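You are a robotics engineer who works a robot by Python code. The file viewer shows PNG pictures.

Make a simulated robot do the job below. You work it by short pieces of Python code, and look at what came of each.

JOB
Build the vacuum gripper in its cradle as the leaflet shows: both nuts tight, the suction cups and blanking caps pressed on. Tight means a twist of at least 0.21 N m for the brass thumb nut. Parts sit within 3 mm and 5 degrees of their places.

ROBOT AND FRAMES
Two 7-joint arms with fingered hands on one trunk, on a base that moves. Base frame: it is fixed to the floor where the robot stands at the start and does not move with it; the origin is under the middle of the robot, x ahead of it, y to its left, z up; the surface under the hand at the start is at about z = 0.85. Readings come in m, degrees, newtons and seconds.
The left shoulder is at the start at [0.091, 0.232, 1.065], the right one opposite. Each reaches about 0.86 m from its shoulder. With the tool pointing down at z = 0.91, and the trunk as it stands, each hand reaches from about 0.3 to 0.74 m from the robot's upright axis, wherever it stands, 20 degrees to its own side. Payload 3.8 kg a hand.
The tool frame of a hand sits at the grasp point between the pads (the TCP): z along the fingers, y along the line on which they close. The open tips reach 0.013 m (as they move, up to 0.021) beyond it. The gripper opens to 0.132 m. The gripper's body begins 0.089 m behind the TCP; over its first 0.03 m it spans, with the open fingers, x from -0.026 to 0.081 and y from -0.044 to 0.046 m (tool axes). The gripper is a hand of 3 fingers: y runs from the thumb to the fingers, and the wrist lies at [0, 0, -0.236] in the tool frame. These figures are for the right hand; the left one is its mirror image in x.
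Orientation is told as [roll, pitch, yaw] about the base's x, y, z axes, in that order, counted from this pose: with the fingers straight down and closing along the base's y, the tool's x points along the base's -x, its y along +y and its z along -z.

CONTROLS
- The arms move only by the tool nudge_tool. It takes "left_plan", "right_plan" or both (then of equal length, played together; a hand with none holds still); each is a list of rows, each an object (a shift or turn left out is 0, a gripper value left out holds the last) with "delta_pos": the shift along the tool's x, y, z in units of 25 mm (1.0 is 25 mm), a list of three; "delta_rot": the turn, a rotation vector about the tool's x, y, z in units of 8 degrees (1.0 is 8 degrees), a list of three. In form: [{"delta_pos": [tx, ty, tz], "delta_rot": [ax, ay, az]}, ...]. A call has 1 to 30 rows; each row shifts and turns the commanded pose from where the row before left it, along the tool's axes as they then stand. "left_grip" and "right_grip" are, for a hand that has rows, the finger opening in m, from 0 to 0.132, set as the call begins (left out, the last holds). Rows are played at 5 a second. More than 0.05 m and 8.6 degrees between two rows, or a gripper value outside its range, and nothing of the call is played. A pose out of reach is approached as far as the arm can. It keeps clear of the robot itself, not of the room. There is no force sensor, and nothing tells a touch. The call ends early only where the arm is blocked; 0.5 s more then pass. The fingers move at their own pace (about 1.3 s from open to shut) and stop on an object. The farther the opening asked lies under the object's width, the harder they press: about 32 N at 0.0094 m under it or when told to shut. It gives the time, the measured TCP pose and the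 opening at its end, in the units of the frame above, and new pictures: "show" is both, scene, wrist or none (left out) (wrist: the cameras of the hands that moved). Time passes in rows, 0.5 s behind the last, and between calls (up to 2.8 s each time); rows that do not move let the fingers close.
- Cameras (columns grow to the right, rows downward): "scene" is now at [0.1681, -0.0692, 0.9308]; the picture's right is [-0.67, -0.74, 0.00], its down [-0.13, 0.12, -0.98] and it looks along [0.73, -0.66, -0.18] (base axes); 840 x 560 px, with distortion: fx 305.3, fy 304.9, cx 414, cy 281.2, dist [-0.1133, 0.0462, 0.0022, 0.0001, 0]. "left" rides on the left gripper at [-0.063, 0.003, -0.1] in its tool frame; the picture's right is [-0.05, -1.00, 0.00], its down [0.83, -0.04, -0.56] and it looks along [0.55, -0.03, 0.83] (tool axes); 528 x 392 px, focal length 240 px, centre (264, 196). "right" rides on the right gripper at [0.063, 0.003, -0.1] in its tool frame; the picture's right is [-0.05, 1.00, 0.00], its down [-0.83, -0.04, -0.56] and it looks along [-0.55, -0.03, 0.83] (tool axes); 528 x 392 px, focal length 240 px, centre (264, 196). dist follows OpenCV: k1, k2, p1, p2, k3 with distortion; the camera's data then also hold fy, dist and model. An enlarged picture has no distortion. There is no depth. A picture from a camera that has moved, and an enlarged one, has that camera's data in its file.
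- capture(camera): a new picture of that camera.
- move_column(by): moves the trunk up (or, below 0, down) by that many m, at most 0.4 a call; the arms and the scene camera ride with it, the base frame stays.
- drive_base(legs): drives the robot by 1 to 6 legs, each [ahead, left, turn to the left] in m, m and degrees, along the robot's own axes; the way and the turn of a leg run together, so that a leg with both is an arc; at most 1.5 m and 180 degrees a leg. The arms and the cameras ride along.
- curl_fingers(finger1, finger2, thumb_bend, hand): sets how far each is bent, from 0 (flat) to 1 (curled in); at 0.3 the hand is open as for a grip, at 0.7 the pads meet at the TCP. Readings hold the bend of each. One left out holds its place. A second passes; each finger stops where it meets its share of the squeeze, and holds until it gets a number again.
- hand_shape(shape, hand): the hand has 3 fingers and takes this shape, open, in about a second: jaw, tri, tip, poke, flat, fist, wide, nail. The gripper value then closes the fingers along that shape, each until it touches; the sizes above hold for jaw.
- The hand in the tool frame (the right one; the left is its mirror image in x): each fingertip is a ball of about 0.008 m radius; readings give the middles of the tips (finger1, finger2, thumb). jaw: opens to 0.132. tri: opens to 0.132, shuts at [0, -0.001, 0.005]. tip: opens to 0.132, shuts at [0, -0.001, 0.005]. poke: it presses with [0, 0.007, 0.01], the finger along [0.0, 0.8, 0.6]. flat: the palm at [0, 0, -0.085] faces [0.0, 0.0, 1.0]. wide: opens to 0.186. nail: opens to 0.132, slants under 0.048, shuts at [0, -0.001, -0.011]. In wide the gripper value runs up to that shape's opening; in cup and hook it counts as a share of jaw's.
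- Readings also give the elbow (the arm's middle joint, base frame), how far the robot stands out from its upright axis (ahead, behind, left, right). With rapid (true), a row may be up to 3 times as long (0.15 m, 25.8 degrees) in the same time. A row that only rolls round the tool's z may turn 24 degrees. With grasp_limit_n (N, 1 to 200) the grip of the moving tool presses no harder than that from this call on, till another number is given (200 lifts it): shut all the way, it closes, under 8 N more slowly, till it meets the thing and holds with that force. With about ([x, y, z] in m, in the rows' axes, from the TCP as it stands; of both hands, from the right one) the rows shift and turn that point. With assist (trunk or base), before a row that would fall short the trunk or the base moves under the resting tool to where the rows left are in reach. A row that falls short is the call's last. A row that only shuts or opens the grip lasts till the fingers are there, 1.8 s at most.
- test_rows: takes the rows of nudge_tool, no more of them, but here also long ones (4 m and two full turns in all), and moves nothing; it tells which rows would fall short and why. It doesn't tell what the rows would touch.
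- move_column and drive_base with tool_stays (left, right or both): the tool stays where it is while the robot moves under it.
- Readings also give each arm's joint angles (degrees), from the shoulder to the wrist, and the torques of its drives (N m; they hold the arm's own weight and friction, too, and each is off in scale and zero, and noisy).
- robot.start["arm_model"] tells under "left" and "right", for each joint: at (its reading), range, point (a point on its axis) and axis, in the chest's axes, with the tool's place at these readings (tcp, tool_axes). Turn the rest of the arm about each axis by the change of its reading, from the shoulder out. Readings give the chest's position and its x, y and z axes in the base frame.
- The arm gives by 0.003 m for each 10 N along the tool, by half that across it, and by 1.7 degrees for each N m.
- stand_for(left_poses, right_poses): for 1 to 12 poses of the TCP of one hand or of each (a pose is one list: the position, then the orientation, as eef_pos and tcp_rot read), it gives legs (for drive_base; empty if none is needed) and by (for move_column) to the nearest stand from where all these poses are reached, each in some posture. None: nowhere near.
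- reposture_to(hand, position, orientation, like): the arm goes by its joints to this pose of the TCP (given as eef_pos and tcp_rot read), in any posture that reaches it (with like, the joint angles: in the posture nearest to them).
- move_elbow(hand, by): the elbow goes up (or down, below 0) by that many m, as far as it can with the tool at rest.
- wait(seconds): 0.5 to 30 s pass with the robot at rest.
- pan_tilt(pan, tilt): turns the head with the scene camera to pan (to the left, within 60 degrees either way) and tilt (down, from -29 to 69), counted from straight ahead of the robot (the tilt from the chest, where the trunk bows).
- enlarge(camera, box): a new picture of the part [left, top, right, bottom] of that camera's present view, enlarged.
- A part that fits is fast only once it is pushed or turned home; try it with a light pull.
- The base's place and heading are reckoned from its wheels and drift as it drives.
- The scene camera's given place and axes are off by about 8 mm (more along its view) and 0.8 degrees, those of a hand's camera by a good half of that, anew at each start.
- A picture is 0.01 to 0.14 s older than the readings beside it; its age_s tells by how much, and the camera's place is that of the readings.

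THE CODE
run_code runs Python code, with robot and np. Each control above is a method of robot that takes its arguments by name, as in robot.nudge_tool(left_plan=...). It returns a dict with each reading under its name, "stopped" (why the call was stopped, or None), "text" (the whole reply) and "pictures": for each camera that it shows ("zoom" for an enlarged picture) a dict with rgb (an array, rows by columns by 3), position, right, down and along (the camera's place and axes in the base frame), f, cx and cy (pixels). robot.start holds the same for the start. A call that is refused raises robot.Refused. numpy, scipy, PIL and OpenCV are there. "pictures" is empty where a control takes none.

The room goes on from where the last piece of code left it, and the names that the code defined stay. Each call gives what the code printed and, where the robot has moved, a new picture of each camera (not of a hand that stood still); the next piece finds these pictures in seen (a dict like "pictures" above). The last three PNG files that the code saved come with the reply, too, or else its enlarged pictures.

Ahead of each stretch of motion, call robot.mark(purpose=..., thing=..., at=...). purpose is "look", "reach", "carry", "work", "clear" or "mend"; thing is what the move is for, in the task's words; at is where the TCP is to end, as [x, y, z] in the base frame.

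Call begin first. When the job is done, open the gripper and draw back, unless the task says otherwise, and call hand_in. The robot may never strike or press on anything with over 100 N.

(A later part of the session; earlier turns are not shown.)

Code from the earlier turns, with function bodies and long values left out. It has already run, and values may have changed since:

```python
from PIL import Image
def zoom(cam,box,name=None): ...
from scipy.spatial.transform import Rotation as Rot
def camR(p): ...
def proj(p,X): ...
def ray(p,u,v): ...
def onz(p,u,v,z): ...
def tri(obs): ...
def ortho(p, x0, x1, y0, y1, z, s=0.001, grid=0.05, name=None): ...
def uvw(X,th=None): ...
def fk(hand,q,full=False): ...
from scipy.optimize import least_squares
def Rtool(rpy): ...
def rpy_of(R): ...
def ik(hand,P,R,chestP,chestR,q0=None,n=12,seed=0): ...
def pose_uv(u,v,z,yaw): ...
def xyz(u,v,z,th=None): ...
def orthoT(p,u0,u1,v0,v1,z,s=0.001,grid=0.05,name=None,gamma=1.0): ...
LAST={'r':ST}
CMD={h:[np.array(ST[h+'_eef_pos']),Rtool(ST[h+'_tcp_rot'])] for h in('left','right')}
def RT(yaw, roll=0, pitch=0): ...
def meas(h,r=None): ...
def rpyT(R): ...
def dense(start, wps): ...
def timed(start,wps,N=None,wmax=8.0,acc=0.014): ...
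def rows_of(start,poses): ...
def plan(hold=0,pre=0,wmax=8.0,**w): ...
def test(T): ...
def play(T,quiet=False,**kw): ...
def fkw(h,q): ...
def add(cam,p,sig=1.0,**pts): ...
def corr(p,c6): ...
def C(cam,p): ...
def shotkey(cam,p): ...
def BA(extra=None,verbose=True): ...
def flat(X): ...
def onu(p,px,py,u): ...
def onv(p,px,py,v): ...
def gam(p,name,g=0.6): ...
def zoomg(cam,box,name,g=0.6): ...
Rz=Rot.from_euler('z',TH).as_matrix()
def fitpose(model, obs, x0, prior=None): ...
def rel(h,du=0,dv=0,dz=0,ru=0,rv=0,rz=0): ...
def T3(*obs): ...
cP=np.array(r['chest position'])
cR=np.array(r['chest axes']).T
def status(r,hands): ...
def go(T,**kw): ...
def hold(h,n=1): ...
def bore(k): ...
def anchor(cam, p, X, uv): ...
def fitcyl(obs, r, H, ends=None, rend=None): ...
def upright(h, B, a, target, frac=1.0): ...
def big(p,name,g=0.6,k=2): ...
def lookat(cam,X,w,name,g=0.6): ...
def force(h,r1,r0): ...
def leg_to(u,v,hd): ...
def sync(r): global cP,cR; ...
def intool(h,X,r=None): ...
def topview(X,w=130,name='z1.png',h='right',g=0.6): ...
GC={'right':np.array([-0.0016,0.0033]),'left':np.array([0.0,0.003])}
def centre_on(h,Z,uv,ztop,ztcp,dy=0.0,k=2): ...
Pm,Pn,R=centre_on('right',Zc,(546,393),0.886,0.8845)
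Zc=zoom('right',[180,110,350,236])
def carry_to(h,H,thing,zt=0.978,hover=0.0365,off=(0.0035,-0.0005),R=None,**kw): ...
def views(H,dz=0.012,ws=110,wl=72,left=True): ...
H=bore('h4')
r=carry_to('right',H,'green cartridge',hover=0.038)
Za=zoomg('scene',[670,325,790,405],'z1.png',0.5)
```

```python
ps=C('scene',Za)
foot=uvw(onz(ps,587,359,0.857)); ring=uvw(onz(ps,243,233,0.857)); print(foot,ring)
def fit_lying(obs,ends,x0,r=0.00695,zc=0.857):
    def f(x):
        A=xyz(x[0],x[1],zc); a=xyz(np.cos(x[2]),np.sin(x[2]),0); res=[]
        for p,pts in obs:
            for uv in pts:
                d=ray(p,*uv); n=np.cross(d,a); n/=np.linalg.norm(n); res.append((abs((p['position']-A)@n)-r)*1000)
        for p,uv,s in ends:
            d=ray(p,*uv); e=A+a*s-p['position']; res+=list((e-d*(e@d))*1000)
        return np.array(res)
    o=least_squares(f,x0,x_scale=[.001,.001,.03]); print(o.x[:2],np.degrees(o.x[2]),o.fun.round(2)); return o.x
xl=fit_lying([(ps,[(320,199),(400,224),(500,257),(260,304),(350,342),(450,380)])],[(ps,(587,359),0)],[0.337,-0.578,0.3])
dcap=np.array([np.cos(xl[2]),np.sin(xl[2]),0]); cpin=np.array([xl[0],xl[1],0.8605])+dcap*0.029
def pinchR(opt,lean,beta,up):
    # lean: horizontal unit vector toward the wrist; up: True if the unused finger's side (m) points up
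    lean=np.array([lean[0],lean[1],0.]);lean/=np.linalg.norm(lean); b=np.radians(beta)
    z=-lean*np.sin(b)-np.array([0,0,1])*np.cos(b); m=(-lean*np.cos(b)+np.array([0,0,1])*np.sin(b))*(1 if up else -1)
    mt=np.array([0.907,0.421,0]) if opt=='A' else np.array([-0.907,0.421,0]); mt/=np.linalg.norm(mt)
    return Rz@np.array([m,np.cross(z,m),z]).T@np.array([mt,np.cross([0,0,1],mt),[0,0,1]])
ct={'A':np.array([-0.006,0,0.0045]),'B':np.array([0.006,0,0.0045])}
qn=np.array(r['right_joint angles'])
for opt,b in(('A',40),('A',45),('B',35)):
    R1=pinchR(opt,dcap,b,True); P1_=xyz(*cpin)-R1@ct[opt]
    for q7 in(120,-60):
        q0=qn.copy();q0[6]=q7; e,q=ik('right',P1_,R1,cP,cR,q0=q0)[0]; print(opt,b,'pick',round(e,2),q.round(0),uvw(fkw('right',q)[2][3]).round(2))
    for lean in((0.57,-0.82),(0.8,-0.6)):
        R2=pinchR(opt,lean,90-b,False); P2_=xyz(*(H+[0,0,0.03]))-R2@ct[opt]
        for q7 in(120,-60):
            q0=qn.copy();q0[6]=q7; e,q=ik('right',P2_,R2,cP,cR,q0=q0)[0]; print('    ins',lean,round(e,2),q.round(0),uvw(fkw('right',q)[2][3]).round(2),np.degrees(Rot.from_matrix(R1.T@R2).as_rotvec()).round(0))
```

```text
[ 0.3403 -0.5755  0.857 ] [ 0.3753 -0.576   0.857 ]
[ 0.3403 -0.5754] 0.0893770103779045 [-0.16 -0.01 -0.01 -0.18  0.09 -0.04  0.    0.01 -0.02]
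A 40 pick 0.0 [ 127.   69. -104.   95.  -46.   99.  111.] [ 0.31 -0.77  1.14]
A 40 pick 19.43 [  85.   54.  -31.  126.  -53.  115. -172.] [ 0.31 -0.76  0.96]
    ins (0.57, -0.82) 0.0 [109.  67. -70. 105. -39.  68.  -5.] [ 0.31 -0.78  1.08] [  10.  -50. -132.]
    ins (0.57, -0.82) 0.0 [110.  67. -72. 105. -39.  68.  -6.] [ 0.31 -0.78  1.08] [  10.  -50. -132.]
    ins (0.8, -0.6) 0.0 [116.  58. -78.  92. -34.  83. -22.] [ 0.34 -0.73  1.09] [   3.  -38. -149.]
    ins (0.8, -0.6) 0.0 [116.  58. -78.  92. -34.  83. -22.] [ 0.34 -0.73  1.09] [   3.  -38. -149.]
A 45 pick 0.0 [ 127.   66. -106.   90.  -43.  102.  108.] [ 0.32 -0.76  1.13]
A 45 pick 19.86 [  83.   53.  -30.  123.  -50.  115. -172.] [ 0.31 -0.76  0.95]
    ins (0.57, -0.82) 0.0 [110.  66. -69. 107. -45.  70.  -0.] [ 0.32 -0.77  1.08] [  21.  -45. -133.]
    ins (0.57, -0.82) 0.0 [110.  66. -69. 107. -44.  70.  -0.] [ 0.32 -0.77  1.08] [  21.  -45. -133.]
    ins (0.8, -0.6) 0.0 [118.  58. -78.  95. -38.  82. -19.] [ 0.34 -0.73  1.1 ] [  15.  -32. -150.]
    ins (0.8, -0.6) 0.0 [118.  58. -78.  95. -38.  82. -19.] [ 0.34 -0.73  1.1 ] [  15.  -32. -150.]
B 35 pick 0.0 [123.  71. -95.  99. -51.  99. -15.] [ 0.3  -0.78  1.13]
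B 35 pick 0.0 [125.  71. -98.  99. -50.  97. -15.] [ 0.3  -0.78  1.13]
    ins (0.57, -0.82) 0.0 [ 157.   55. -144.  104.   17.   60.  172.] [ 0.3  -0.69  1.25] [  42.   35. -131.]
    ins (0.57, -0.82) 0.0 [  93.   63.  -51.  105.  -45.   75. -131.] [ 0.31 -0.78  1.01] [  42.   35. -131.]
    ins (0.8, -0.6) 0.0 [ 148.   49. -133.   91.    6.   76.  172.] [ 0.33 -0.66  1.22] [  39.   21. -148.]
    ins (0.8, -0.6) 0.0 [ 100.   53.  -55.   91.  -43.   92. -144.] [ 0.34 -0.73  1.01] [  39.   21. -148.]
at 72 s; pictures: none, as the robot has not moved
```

```python
BETA=42
R1=pinchR('A',dcap,BETA,True); Ph=xyz(*(cpin+[0,0,0.04]))-R1@ct['A']
P,R=CMD['right']; Rm=R@Rot.from_rotvec(Rot.from_matrix(R.T@R1).as_rotvec()*0.15).as_matrix(); Rm2=R@Rot.from_rotvec(Rot.from_matrix(R.T@R1).as_rotvec()*0.85).as_matrix()
robot.mark(purpose='mend',thing='toppled green cartridge',at=list(Ph))
T=plan(right=[(xyz(0.372,-0.39,0.972),Rm,0.03,0.02),(xyz(0.372,-0.56,0.972),Rm2,0.035,0.03),(Ph,R1,0.02)])
r=go(T,right_grip=0.036,grasp_limit_n=10)
r=robot.curl_fingers(hand='right',finger1=1.0); LAST['r']=r; status(r,['right'])
Zc=lookat('right',np.array([0.358,-0.575,0.857]),170,'z1.png',0.6); Za=zoomg('scene',[640,220,840,400],'z2.png',0.5)
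```

```text
right t 74.8 uvz [ 0.3695 -0.5796  0.9072] rpy [20.7 37.3 32. ] | meas-cmd mm [ 1.2 -1.7 -0.3] deg [ 0.  -0.1  0. ] gap 0.0361
   q [129.1, 69.0, -101.7, 91.9, -42.9, 105.6, 111.4] tq [14.06, 2.67, 5.43, -1.71, 0.39, 0.6, 0.01] 
   tips [[0.0124, 0.0259, 0.0048], [-0.0121, 0.0263, 0.0052], [-0.0004, -0.0275, 0.0033]] bend [0.59, 0.59, 0.59]
right t 76.1 uvz [ 0.3696 -0.5795  0.9076] rpy [20.8 37.2 32. ] | meas-cmd mm [ 1.3 -1.6  0.1] deg [-0.1 -0.2  0. ] gap 0.0193
   q [129.2, 69.0, -101.7, 91.9, -42.9, 105.6, 111.4] tq [13.97, 2.25, 5.19, -1.58, 0.47, 0.55, 0.04] 
   tips [[0.0121, 0.005, -0.002], [-0.0121, 0.0263, 0.0052], [-0.0004, -0.0275, 0.0033]] bend [0.73, 0.59, 0.59]
at 76 s; pictures: scene, right, z1.png, z2.png
```

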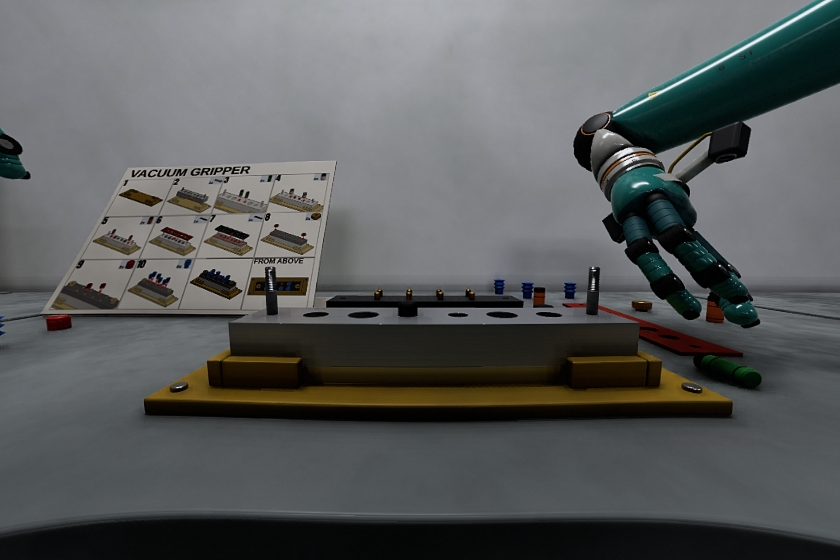

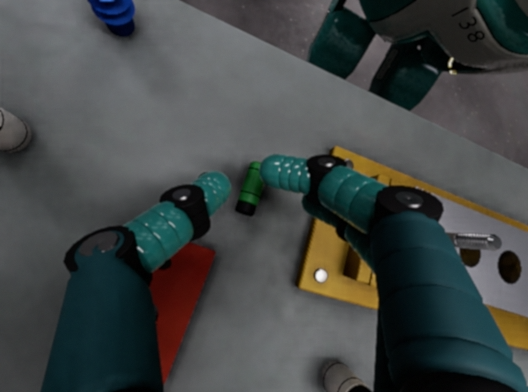

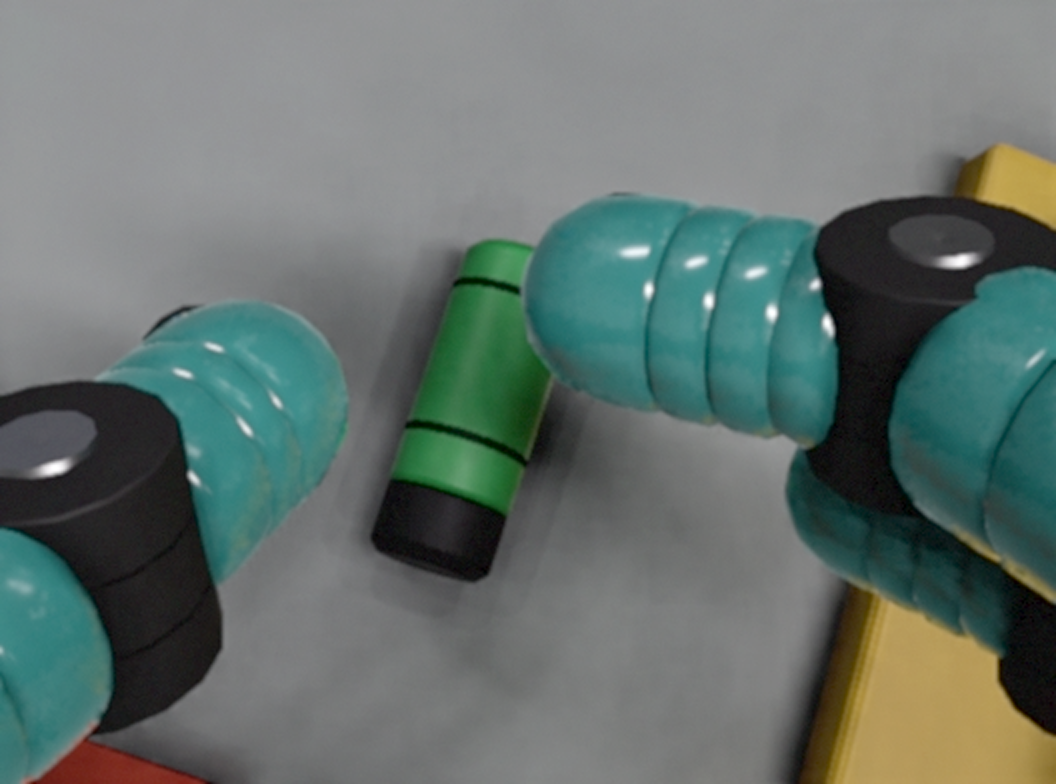

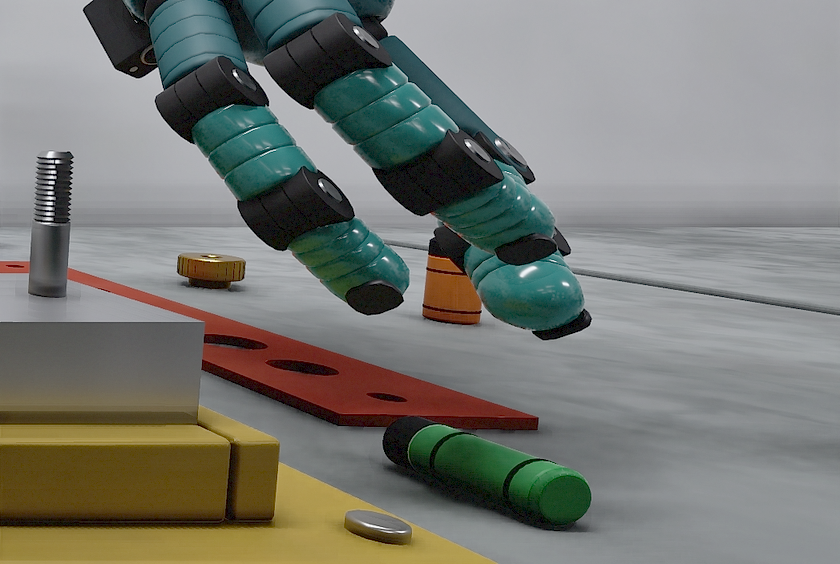

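```python
rr=robot.capture(camera='right'); print({k:v for k,v in rr.items() if k not in('pictures',)})
pr=C('right',Zc)
xl=fit_lying([(pr,np.array([(463,260),(430,355),(395,468),(545,400),(510,500)])/2)],[(pr,(430/2,557/2),0.036)],[0.337,-0.578,0.1])
ps=C('scene',Za); print(uvw(onz(ps,566,499,0.857)), tri([(ps,566,499),(pr,505/2,247/2)]))
print(uvw(tri([(ps,566,499),(pr,505/2,247/2)])[0]))
P,R=meas('right'); print([(2*proj(pr,P+R@np.array(t))).round(0) for t in r['right_fingertips']],[proj(ps,P+R@np.array(t)).round(0) for t in r['right_fingertips']])
Image.fromarray(rr['pictures']['right']['rgb']).save('z1.png')
```

```text
{'stopped': None, 'text': 'taken', 'taken': ''}
[ 0.3434 -0.5796] -0.7614059489816172 [-0.09  0.02 -0.3  -0.08 -0.39 -0.03 -0.09 -0.01]
[ 0.3403 -0.5759  0.857 ] (array([ 0.1264, -0.6634,  0.8554]), [array([7.8, 0.9]), array([1.8, 4.6])])
[ 0.3435 -0.5815  0.8554]
[array([641., 283.]), array([893., 490.]), array([240., 409.])] [array([510., 216.]), array([361., 271.]), array([531., 289.])]
at 76 s; pictures: z1.png
```

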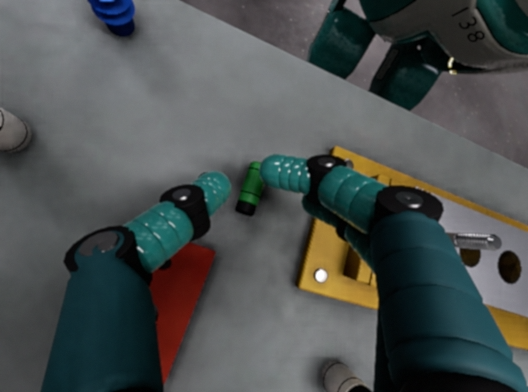

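```python
r=robot.wait(seconds=1.0); LAST['r']=r; status(r,['right'])
Za=zoomg('scene',[640,220,840,400],'z2.png',0.5)
```

```text
right t 77.1 uvz [ 0.3696 -0.5795  0.9076] rpy [20.8 37.2 32. ] | meas-cmd mm [ 1.3 -1.6  0.1] deg [-0.1 -0.2  0. ] gap 0.011
   q [129.2, 69.0, -101.7, 91.9, -42.9, 105.6, 111.4] tq [14.12, 2.23, 5.19, -1.59, 0.46, 0.57, 0.04] 
   tips [[0.0114, -0.0135, -0.0145], [-0.0121, 0.0263, 0.0052], [-0.0004, -0.0275, 0.0033]] bend [0.84, 0.59, 0.59]
at 77 s; pictures: scene, right, z2.png
```

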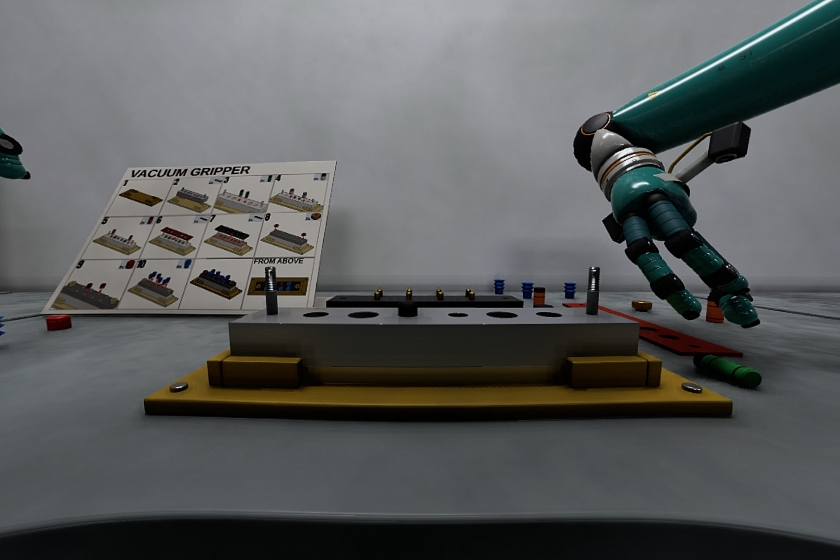

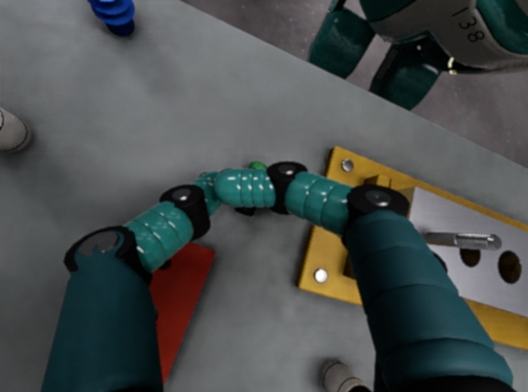

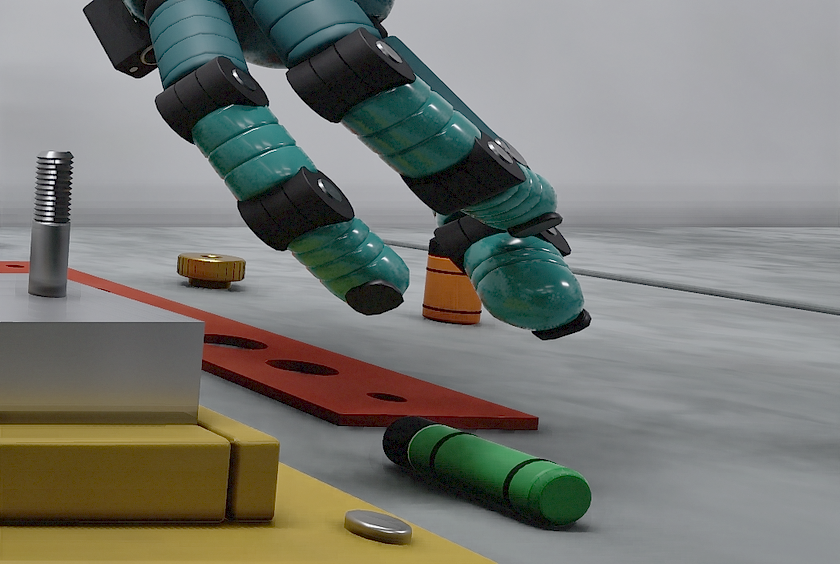

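```python
robot.mark(purpose='mend',thing='toppled green cartridge',at=list(xyz(0.372,-0.58,0.865)))
r=robot.curl_fingers(hand='right',finger1=0.85); LAST['r']=r
dcap=np.array([np.cos(xl[2]),np.sin(xl[2]),0]); cpin=np.array([xl[0],xl[1]-0.0005,0.8595])+dcap*0.029
P,R=meas('right'); cnow=P+R@ct['A']; ccmd=CMD['right'][0]+CMD['right'][1]@ct['A']
R1=pinchR('A',dcap,BETA,True); Pg=xyz(*cpin)+(ccmd-cnow)*[1,1,0]-R1@ct['A']
r=go(plan(right=[(Pg+[0,0,0.015],R1,0.012,0.005),(Pg,R1,0.005)]))
P,R=meas('right'); print(uvw(P+R@ct['A']),cpin)
Zc=lookat('right',np.array([0.365,-0.58,0.857]),170,'z1.png',0.5); Za=zoomg('scene',[660,305,810,405],'z2.png',0.5)
```

```text
right t 79.5 uvz [ 0.3709 -0.5831  0.8714] rpy [20.2 37.6 31.2] | meas-cmd mm [ 0.9 -1.7  4.9] deg [0.5 0.2 0.1] gap 0.0105
   q [125.2, 67.9, -102.4, 91.4, -45.6, 102.4, 110.1] tq [11.32, 0.41, 3.81, -1.5, -0.21, -1.81, -0.21] 
   tips [[0.0113, -0.0147, -0.0174], [-0.0121, 0.0263, 0.0052], [0.0003, -0.0263, 0.003]] bend [0.85, 0.59, 0.59]
[ 0.3719 -0.5806  0.8644] [ 0.3724 -0.5805  0.8595]
at 79 s; pictures: scene, right, z1.png, z2.png
```

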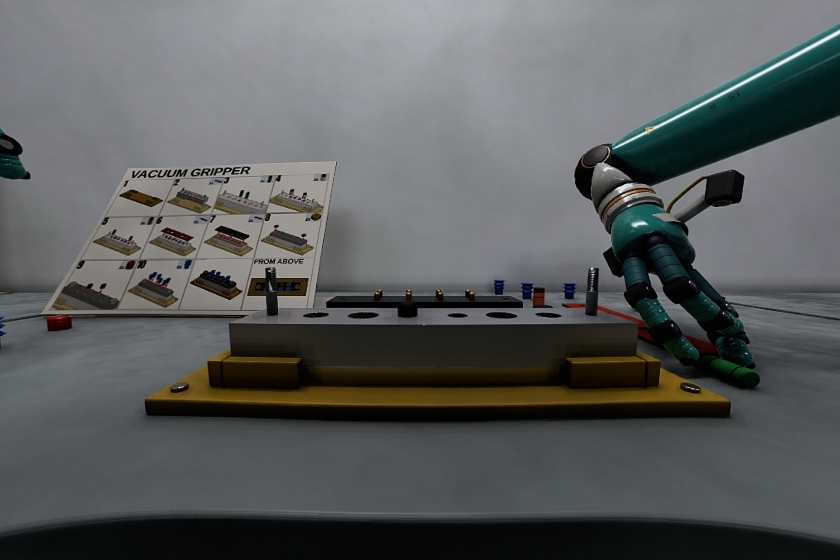

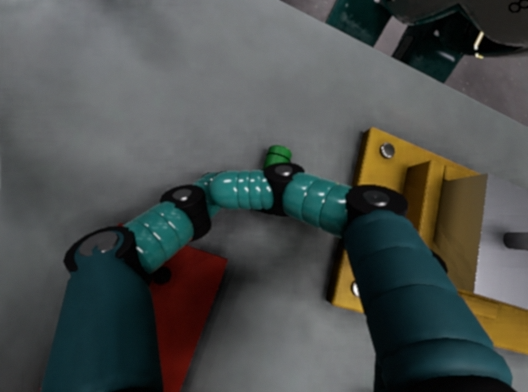

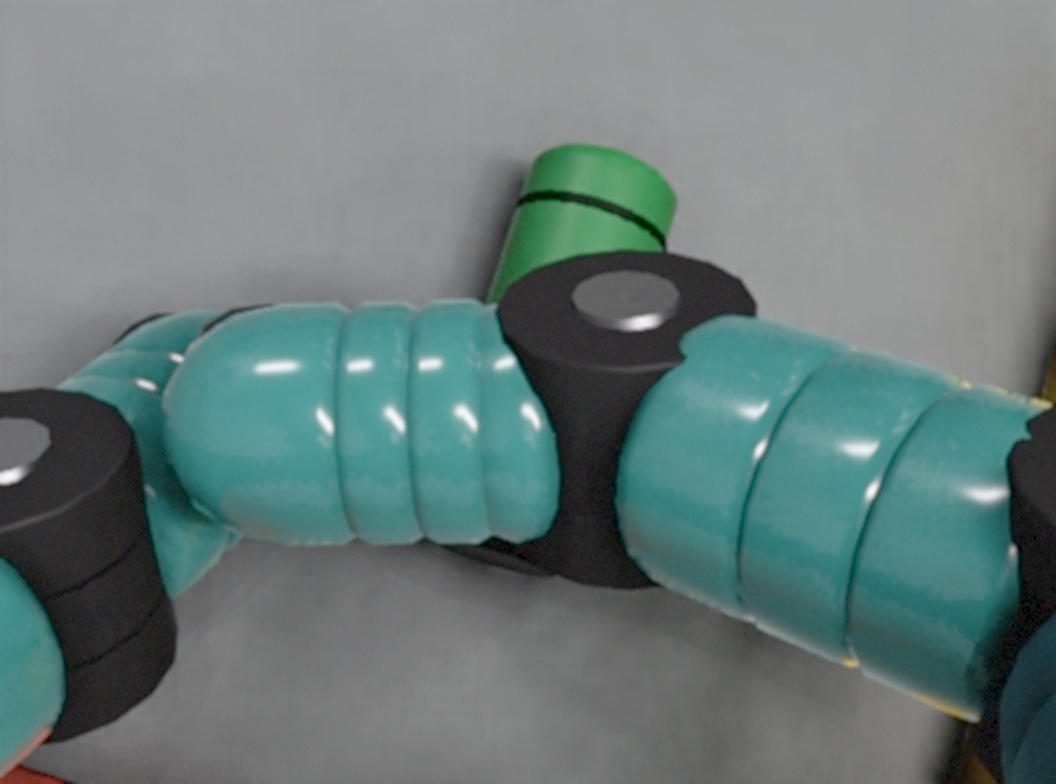

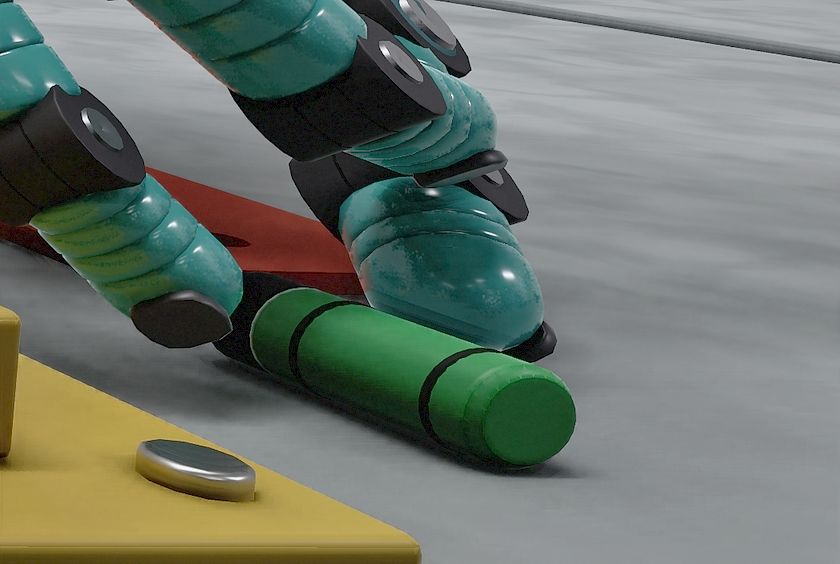

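```python
r=go(plan(right=[(Pg+[0,0,0.0055],R1,0.005)]),quiet=True)
r=robot.curl_fingers(hand='right',finger2=0.645,thumb_bend=0.655); LAST['r']=r
r=go(plan(right=[(Pg+[0,0,0.0012],R1,0.002)]))
P,R=meas('right'); print(uvw(P+R@ct['A']),cpin,[uvw(P+R@np.array(t)) for t in r['right_fingertips']])
Za=zoomg('scene',[660,305,810,405],'z2.png',0.5)
Zb=lookat('left',np.array([0.365,-0.58,0.857]),72,'z1.png',0.5)
```

```text
right t 81.8 uvz [ 0.3718 -0.5818  0.8705] rpy [20.4 37.3 31. ] | meas-cmd mm [ 1.8 -0.4  2.8] deg [ 0.2 -0.1  0.2] gap 0.0101
   q [125.1, 68.1, -102.2, 91.4, -45.4, 102.1, 110.3] tq [12.41, 2.13, 4.28, -0.58, 0.2, -0.49, -0.01] 
   tips [[0.0113, -0.0147, -0.0174], [-0.0124, 0.0196, 0.0051], [-0.0004, -0.0212, 0.0034]] bend [0.85, 0.64, 0.63]
[ 0.3729 -0.5793  0.8635] [ 0.3724 -0.5805  0.8595] [array([ 0.3801, -0.5999,  0.8862]), array([ 0.3709, -0.5588,  0.8646]), array([ 0.3762, -0.601 ,  0.8618])]
at 82 s; pictures: scene, z2.png, z1.png
```

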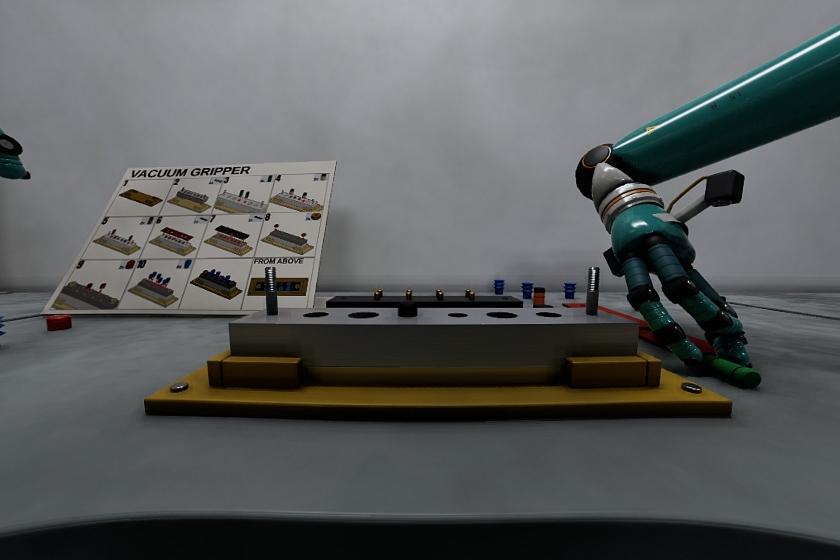

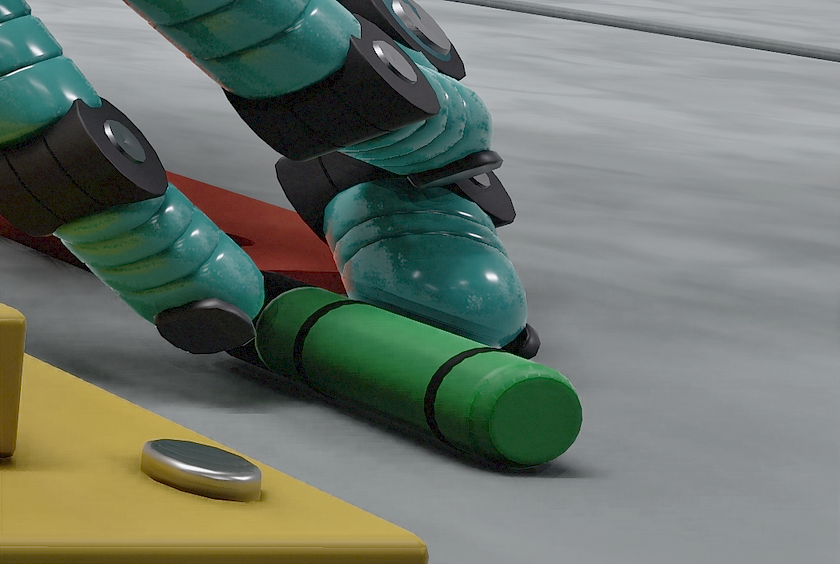

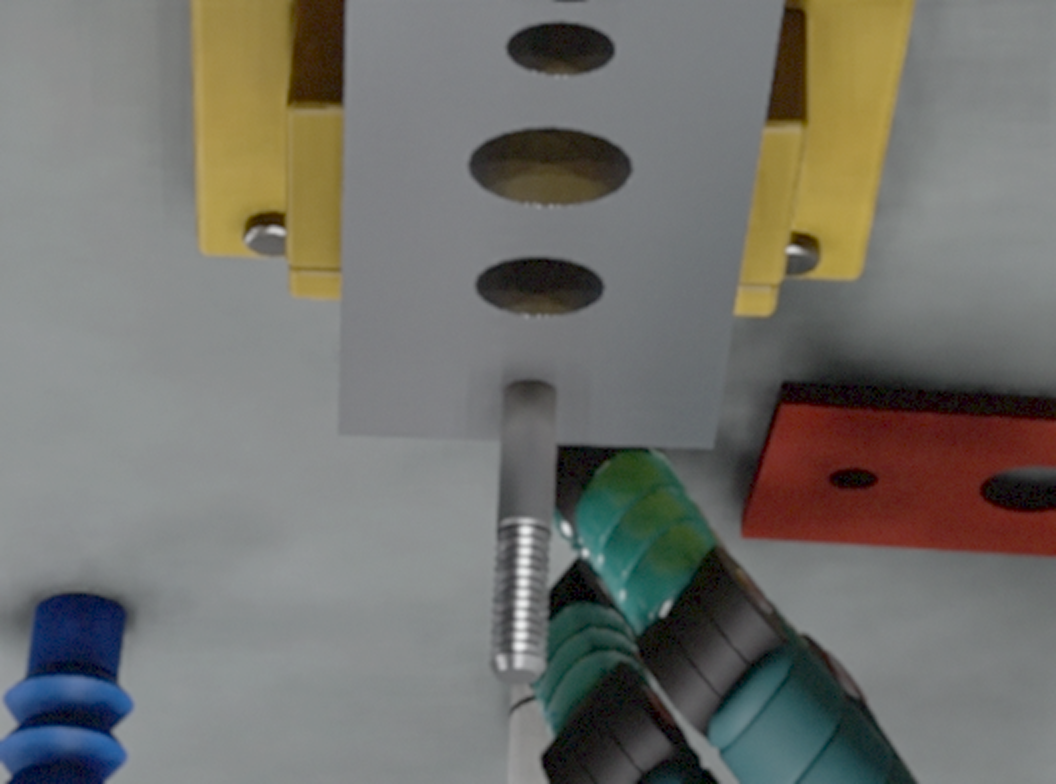

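```python
r=go(plan(right=[rel('right',-2.5,0,1.3)+(0.002,)]),quiet=True)
r=robot.curl_fingers(hand='right',finger2=0.70,thumb_bend=0.70); LAST['r']=r; status(r,['right'])
r=robot.wait(seconds=0.6); LAST['r']=r; status(r,['right'])
P,R=meas('right'); print([uvw(P+R@np.array(t)) for t in r['right_fingertips']])
Za=zoomg('scene',[660,305,810,405],'z2.png',0.5)
```

```text
right t 83.4 uvz [ 0.3703 -0.5813  0.8709] rpy [20.5 37.3 31.1] | meas-cmd mm [2.8 0.2 1.9] deg [ 0.2 -0.1  0.1] gap 0.0102
   q [125.2, 68.3, -102.2, 92.0, -45.2, 101.8, 110.6] tq [12.9, 2.1, 4.49, -0.95, 0.29, 0.18, 0.01] 
   tips [[0.0125, -0.0135, -0.0153], [-0.0128, 0.01, 0.0053], [-0.0007, -0.0184, 0.0065]] bend [0.84, 0.69, 0.67]
right t 84.1 uvz [ 0.3703 -0.5813  0.8709] rpy [20.5 37.3 31.1] | meas-cmd mm [2.8 0.2 1.9] deg [ 0.2 -0.1  0.1] gap 0.0102
   q [125.2, 68.3, -102.2, 92.0, -45.2, 101.8, 110.6] tq [12.77, 2.33, 4.39, -0.95, 0.31, 0.16, 0.02] 
   tips [[0.0125, -0.0135, -0.0153], [-0.0125, 0.0089, 0.0046], [-0.0007, -0.0184, 0.0065]] bend [0.84, 0.7, 0.67]
[array([ 0.3761, -0.5988,  0.8861]), array([ 0.3731, -0.568 ,  0.8624]), array([ 0.372 , -0.5977,  0.8605])]
at 84 s; pictures: scene, z2.png
```

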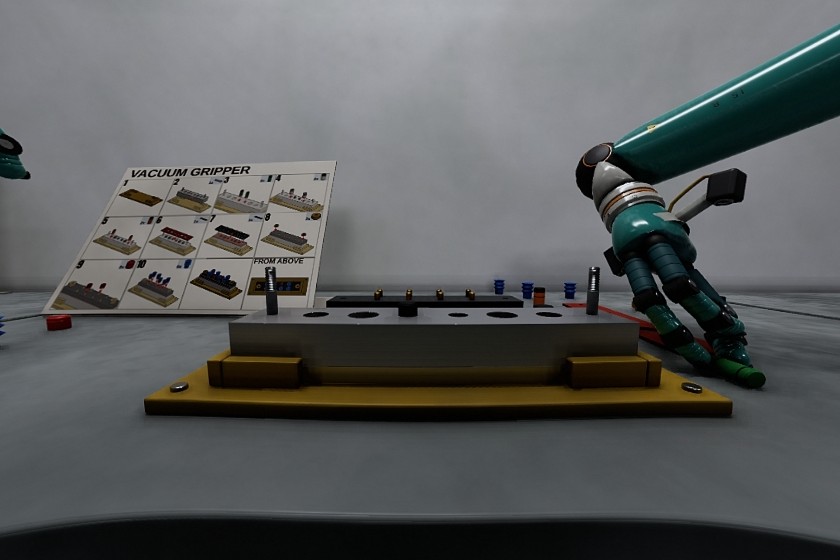

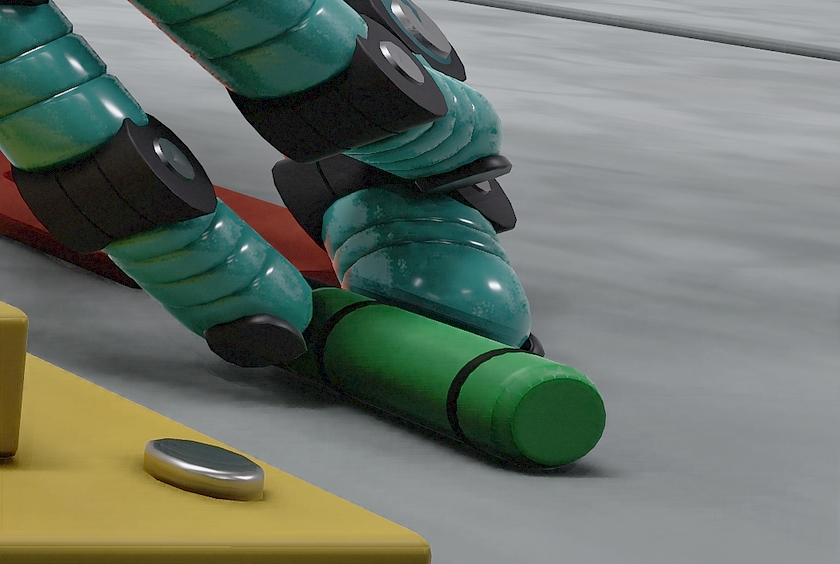

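```python
r=robot.curl_fingers(hand='right',thumb_bend=0.72); LAST['r']=r; status(r,['right'])
P,R=meas('right'); print([uvw(P+R@np.array(t)) for t in r['right_fingertips']])
Za=zoomg('scene',[660,305,810,405],'z2.png',0.5)
```

```text
right t 85.4 uvz [ 0.3693 -0.5805  0.8692] rpy [20.8 37.3 31.2] | meas-cmd mm [1.8 1.  0.2] deg [-0.1 -0.1  0. ] gap 0.0086
   q [125.1, 68.4, -102.2, 92.2, -45.2, 101.7, 110.6] tq [13.58, 3.23, 4.91, -1.36, 0.21, 0.5, 0.05] 
   tips [[0.0113, -0.0132, -0.0151], [-0.0123, 0.009, 0.0058], [0.0002, -0.0126, 0.0053]] bend [0.84, 0.69, 0.68]
[array([ 0.3757, -0.5973,  0.8835]), array([ 0.3711, -0.5671,  0.86  ]), array([ 0.3694, -0.592 ,  0.8618])]
at 85 s; pictures: scene, z2.png
```

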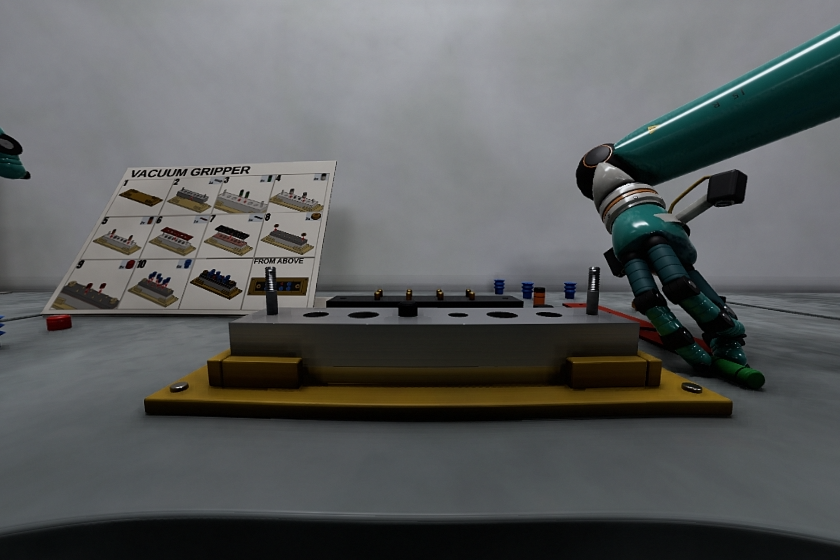

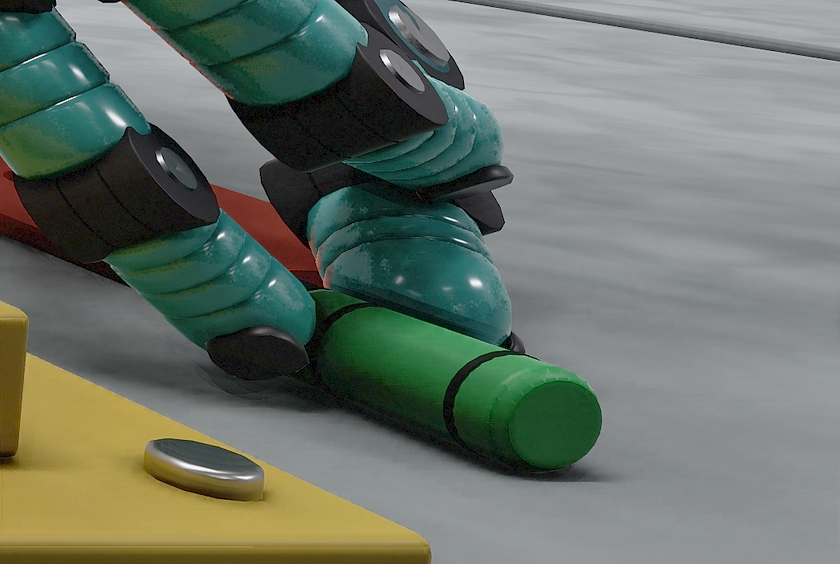

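```python
r=go(plan(right=[rel('right',0,0,8)+(0.003,)]))
Za=zoomg('scene',[660,305,810,405],'z2.png',0.5)
Zc=lookat('right',np.array([0.365,-0.58,0.865]),170,'z1.png',0.5)
```

```text
right t 86.5 uvz [ 0.3691 -0.5828  0.8782] rpy [20.7 37.3 31.2] | meas-cmd mm [ 1.6 -1.4  1.2] deg [ 0.  -0.1  0. ] gap 0.0077
   q [125.7, 68.9, -101.9, 92.2, -44.9, 102.6, 110.8] tq [13.99, 2.77, 5.26, -1.56, 0.49, 0.58, 0.03] 
   tips [[0.0113, -0.0132, -0.0151], [-0.0129, 0.0093, 0.0056], [-0.0005, -0.0108, 0.004]] bend [0.84, 0.69, 0.69]
at 86 s; pictures: scene, right, z2.png, z1.png
```

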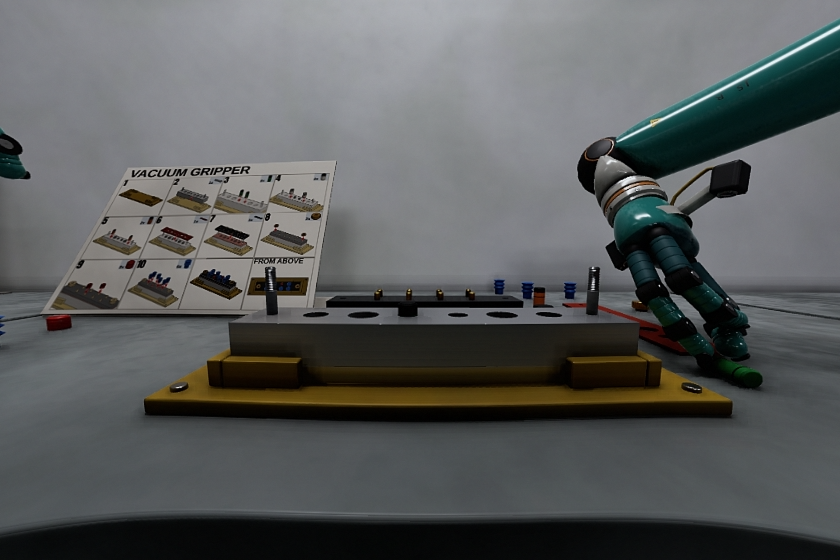

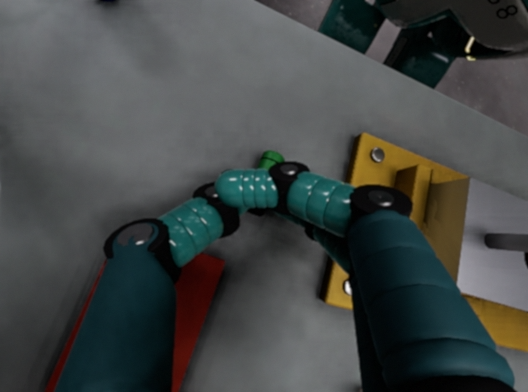

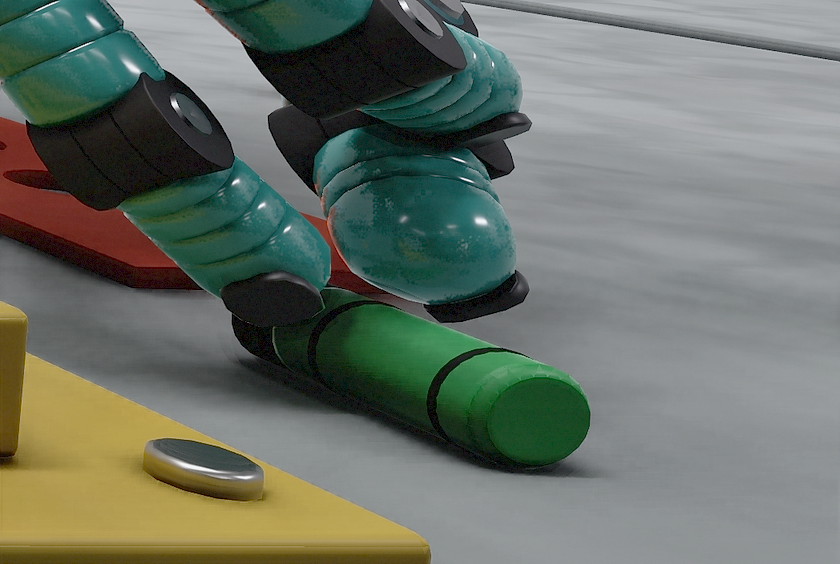

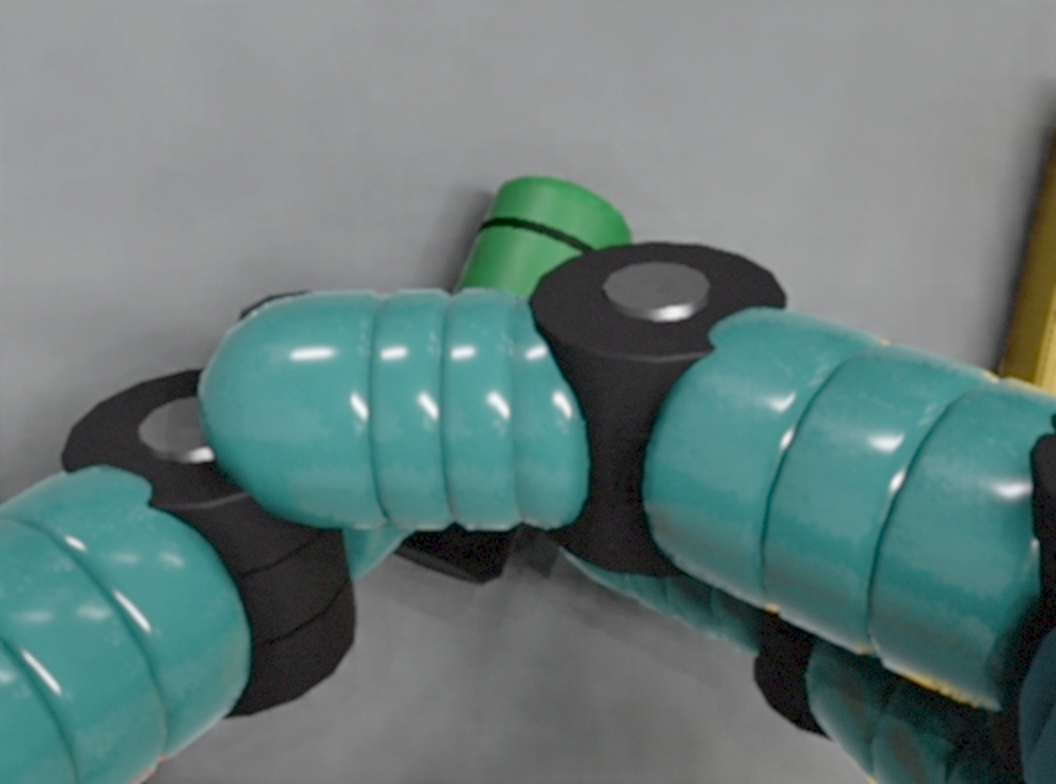

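```python
tg=xyz(0.362,-0.580,0.915)
robot.mark(purpose='mend',thing='toppled green cartridge',at=list(tg))
P,R=CMD['right']
r=go(plan(right=[(P+[0,0,0.02],R,0.02,0.01),(tg,RT(0),0.03)]),right_grip=0.06)
r=robot.hand_shape(shape='nail',hand='right'); LAST['r']=r; status(r,['right']); print(r['right_shape'])
Za=zoomg('scene',[600,160,840,400],'z2.png',0.5)
```

```text
right t 88.8 uvz [ 0.3649 -0.5806  0.9156] rpy [0.  0.1 0.1] | meas-cmd mm [ 2.9 -0.6  0.6] deg [ 0.   0.1 -0.1] gap 0.0595
   q [142.9, 88.8, -100.2, 128.3, -69.1, 82.1, 154.9] tq [9.54, -1.23, 4.83, -2.09, -0.01, 0.18, 0.04] 
   tips [[0.0117, 0.0385, 0.0054], [-0.0117, 0.0379, 0.0052], [0.0004, -0.0389, 0.0037]] bend [0.52, 0.52, 0.52]
right t 89.7 uvz [ 0.3649 -0.5808  0.9155] rpy [-0.1  0.2  0.2] | meas-cmd mm [ 2.9 -0.8  0.5] deg [ 0.1  0.2 -0.2] gap 0.1311
   q [142.8, 88.8, -100.2, 128.2, -69.1, 82.1, 154.7] tq [9.19, -1.52, 4.96, -2.11, 0.03, 0.1, 0.04] 
   tips [[0.0123, 0.0724, 0.0064], [-0.0119, 0.0725, 0.0051], [0.0002, -0.0729, 0.0048]] bend [0.31, 0.31, 0.32]
nail
at 90 s; pictures: scene, right, z2.png
```

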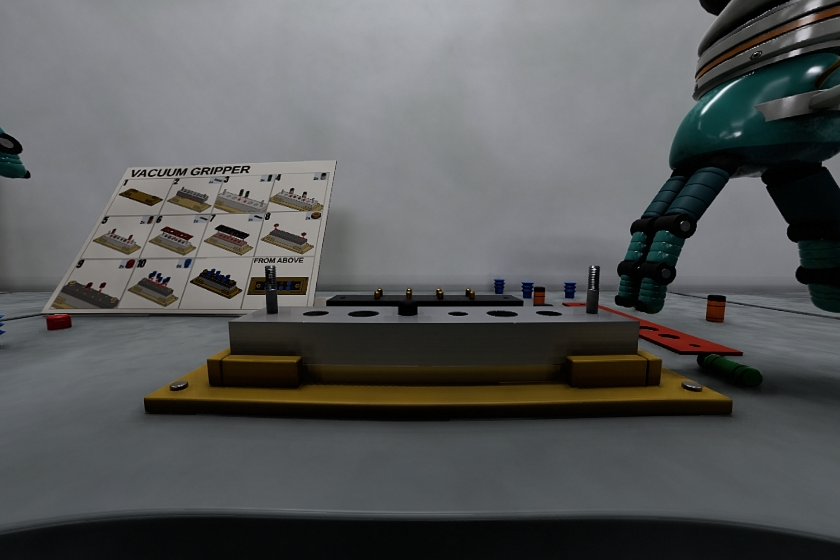

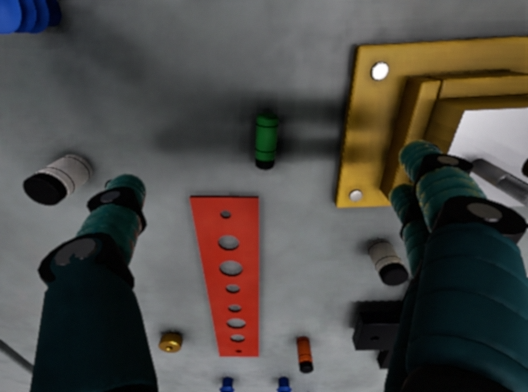

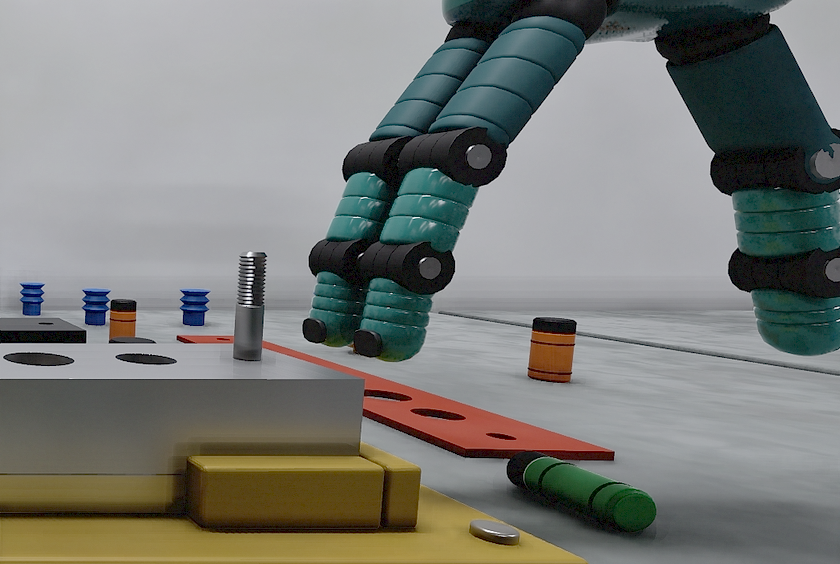

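```python
Zc=lookat('right',np.array([0.36,-0.58,0.857]),130,'z1.png',0.6)
r=go(plan(hold=3,right=[rel('right',-2,0,-25)+(0.006,)]),right_grip=0.024)
Za=zoomg('scene',[640,270,840,405],'z2.png',0.5)
Zd=lookat('right',np.array([0.36,-0.58,0.862]),170,'z3.png',0.6)
```

```text
right t 91.8 uvz [ 0.3614 -0.5804  0.8902] rpy [-0.1  0.2  0.2] | meas-cmd mm [ 1.4 -0.4  0.2] deg [ 0.1  0.2 -0.2] gap 0.0296
   q [139.8, 88.6, -101.3, 130.1, -72.5, 79.1, 156.0] tq [9.7, -0.24, 4.95, -1.85, 0.03, 0.11, 0.05] 
   tips [[0.012, 0.0217, -0.0114], [-0.0117, 0.0208, -0.0106], [-0.0003, -0.0254, -0.0123]] bend [0.68, 0.68, 0.49]
at 92 s; pictures: scene, right, z1.png, z2.png, z3.png
```

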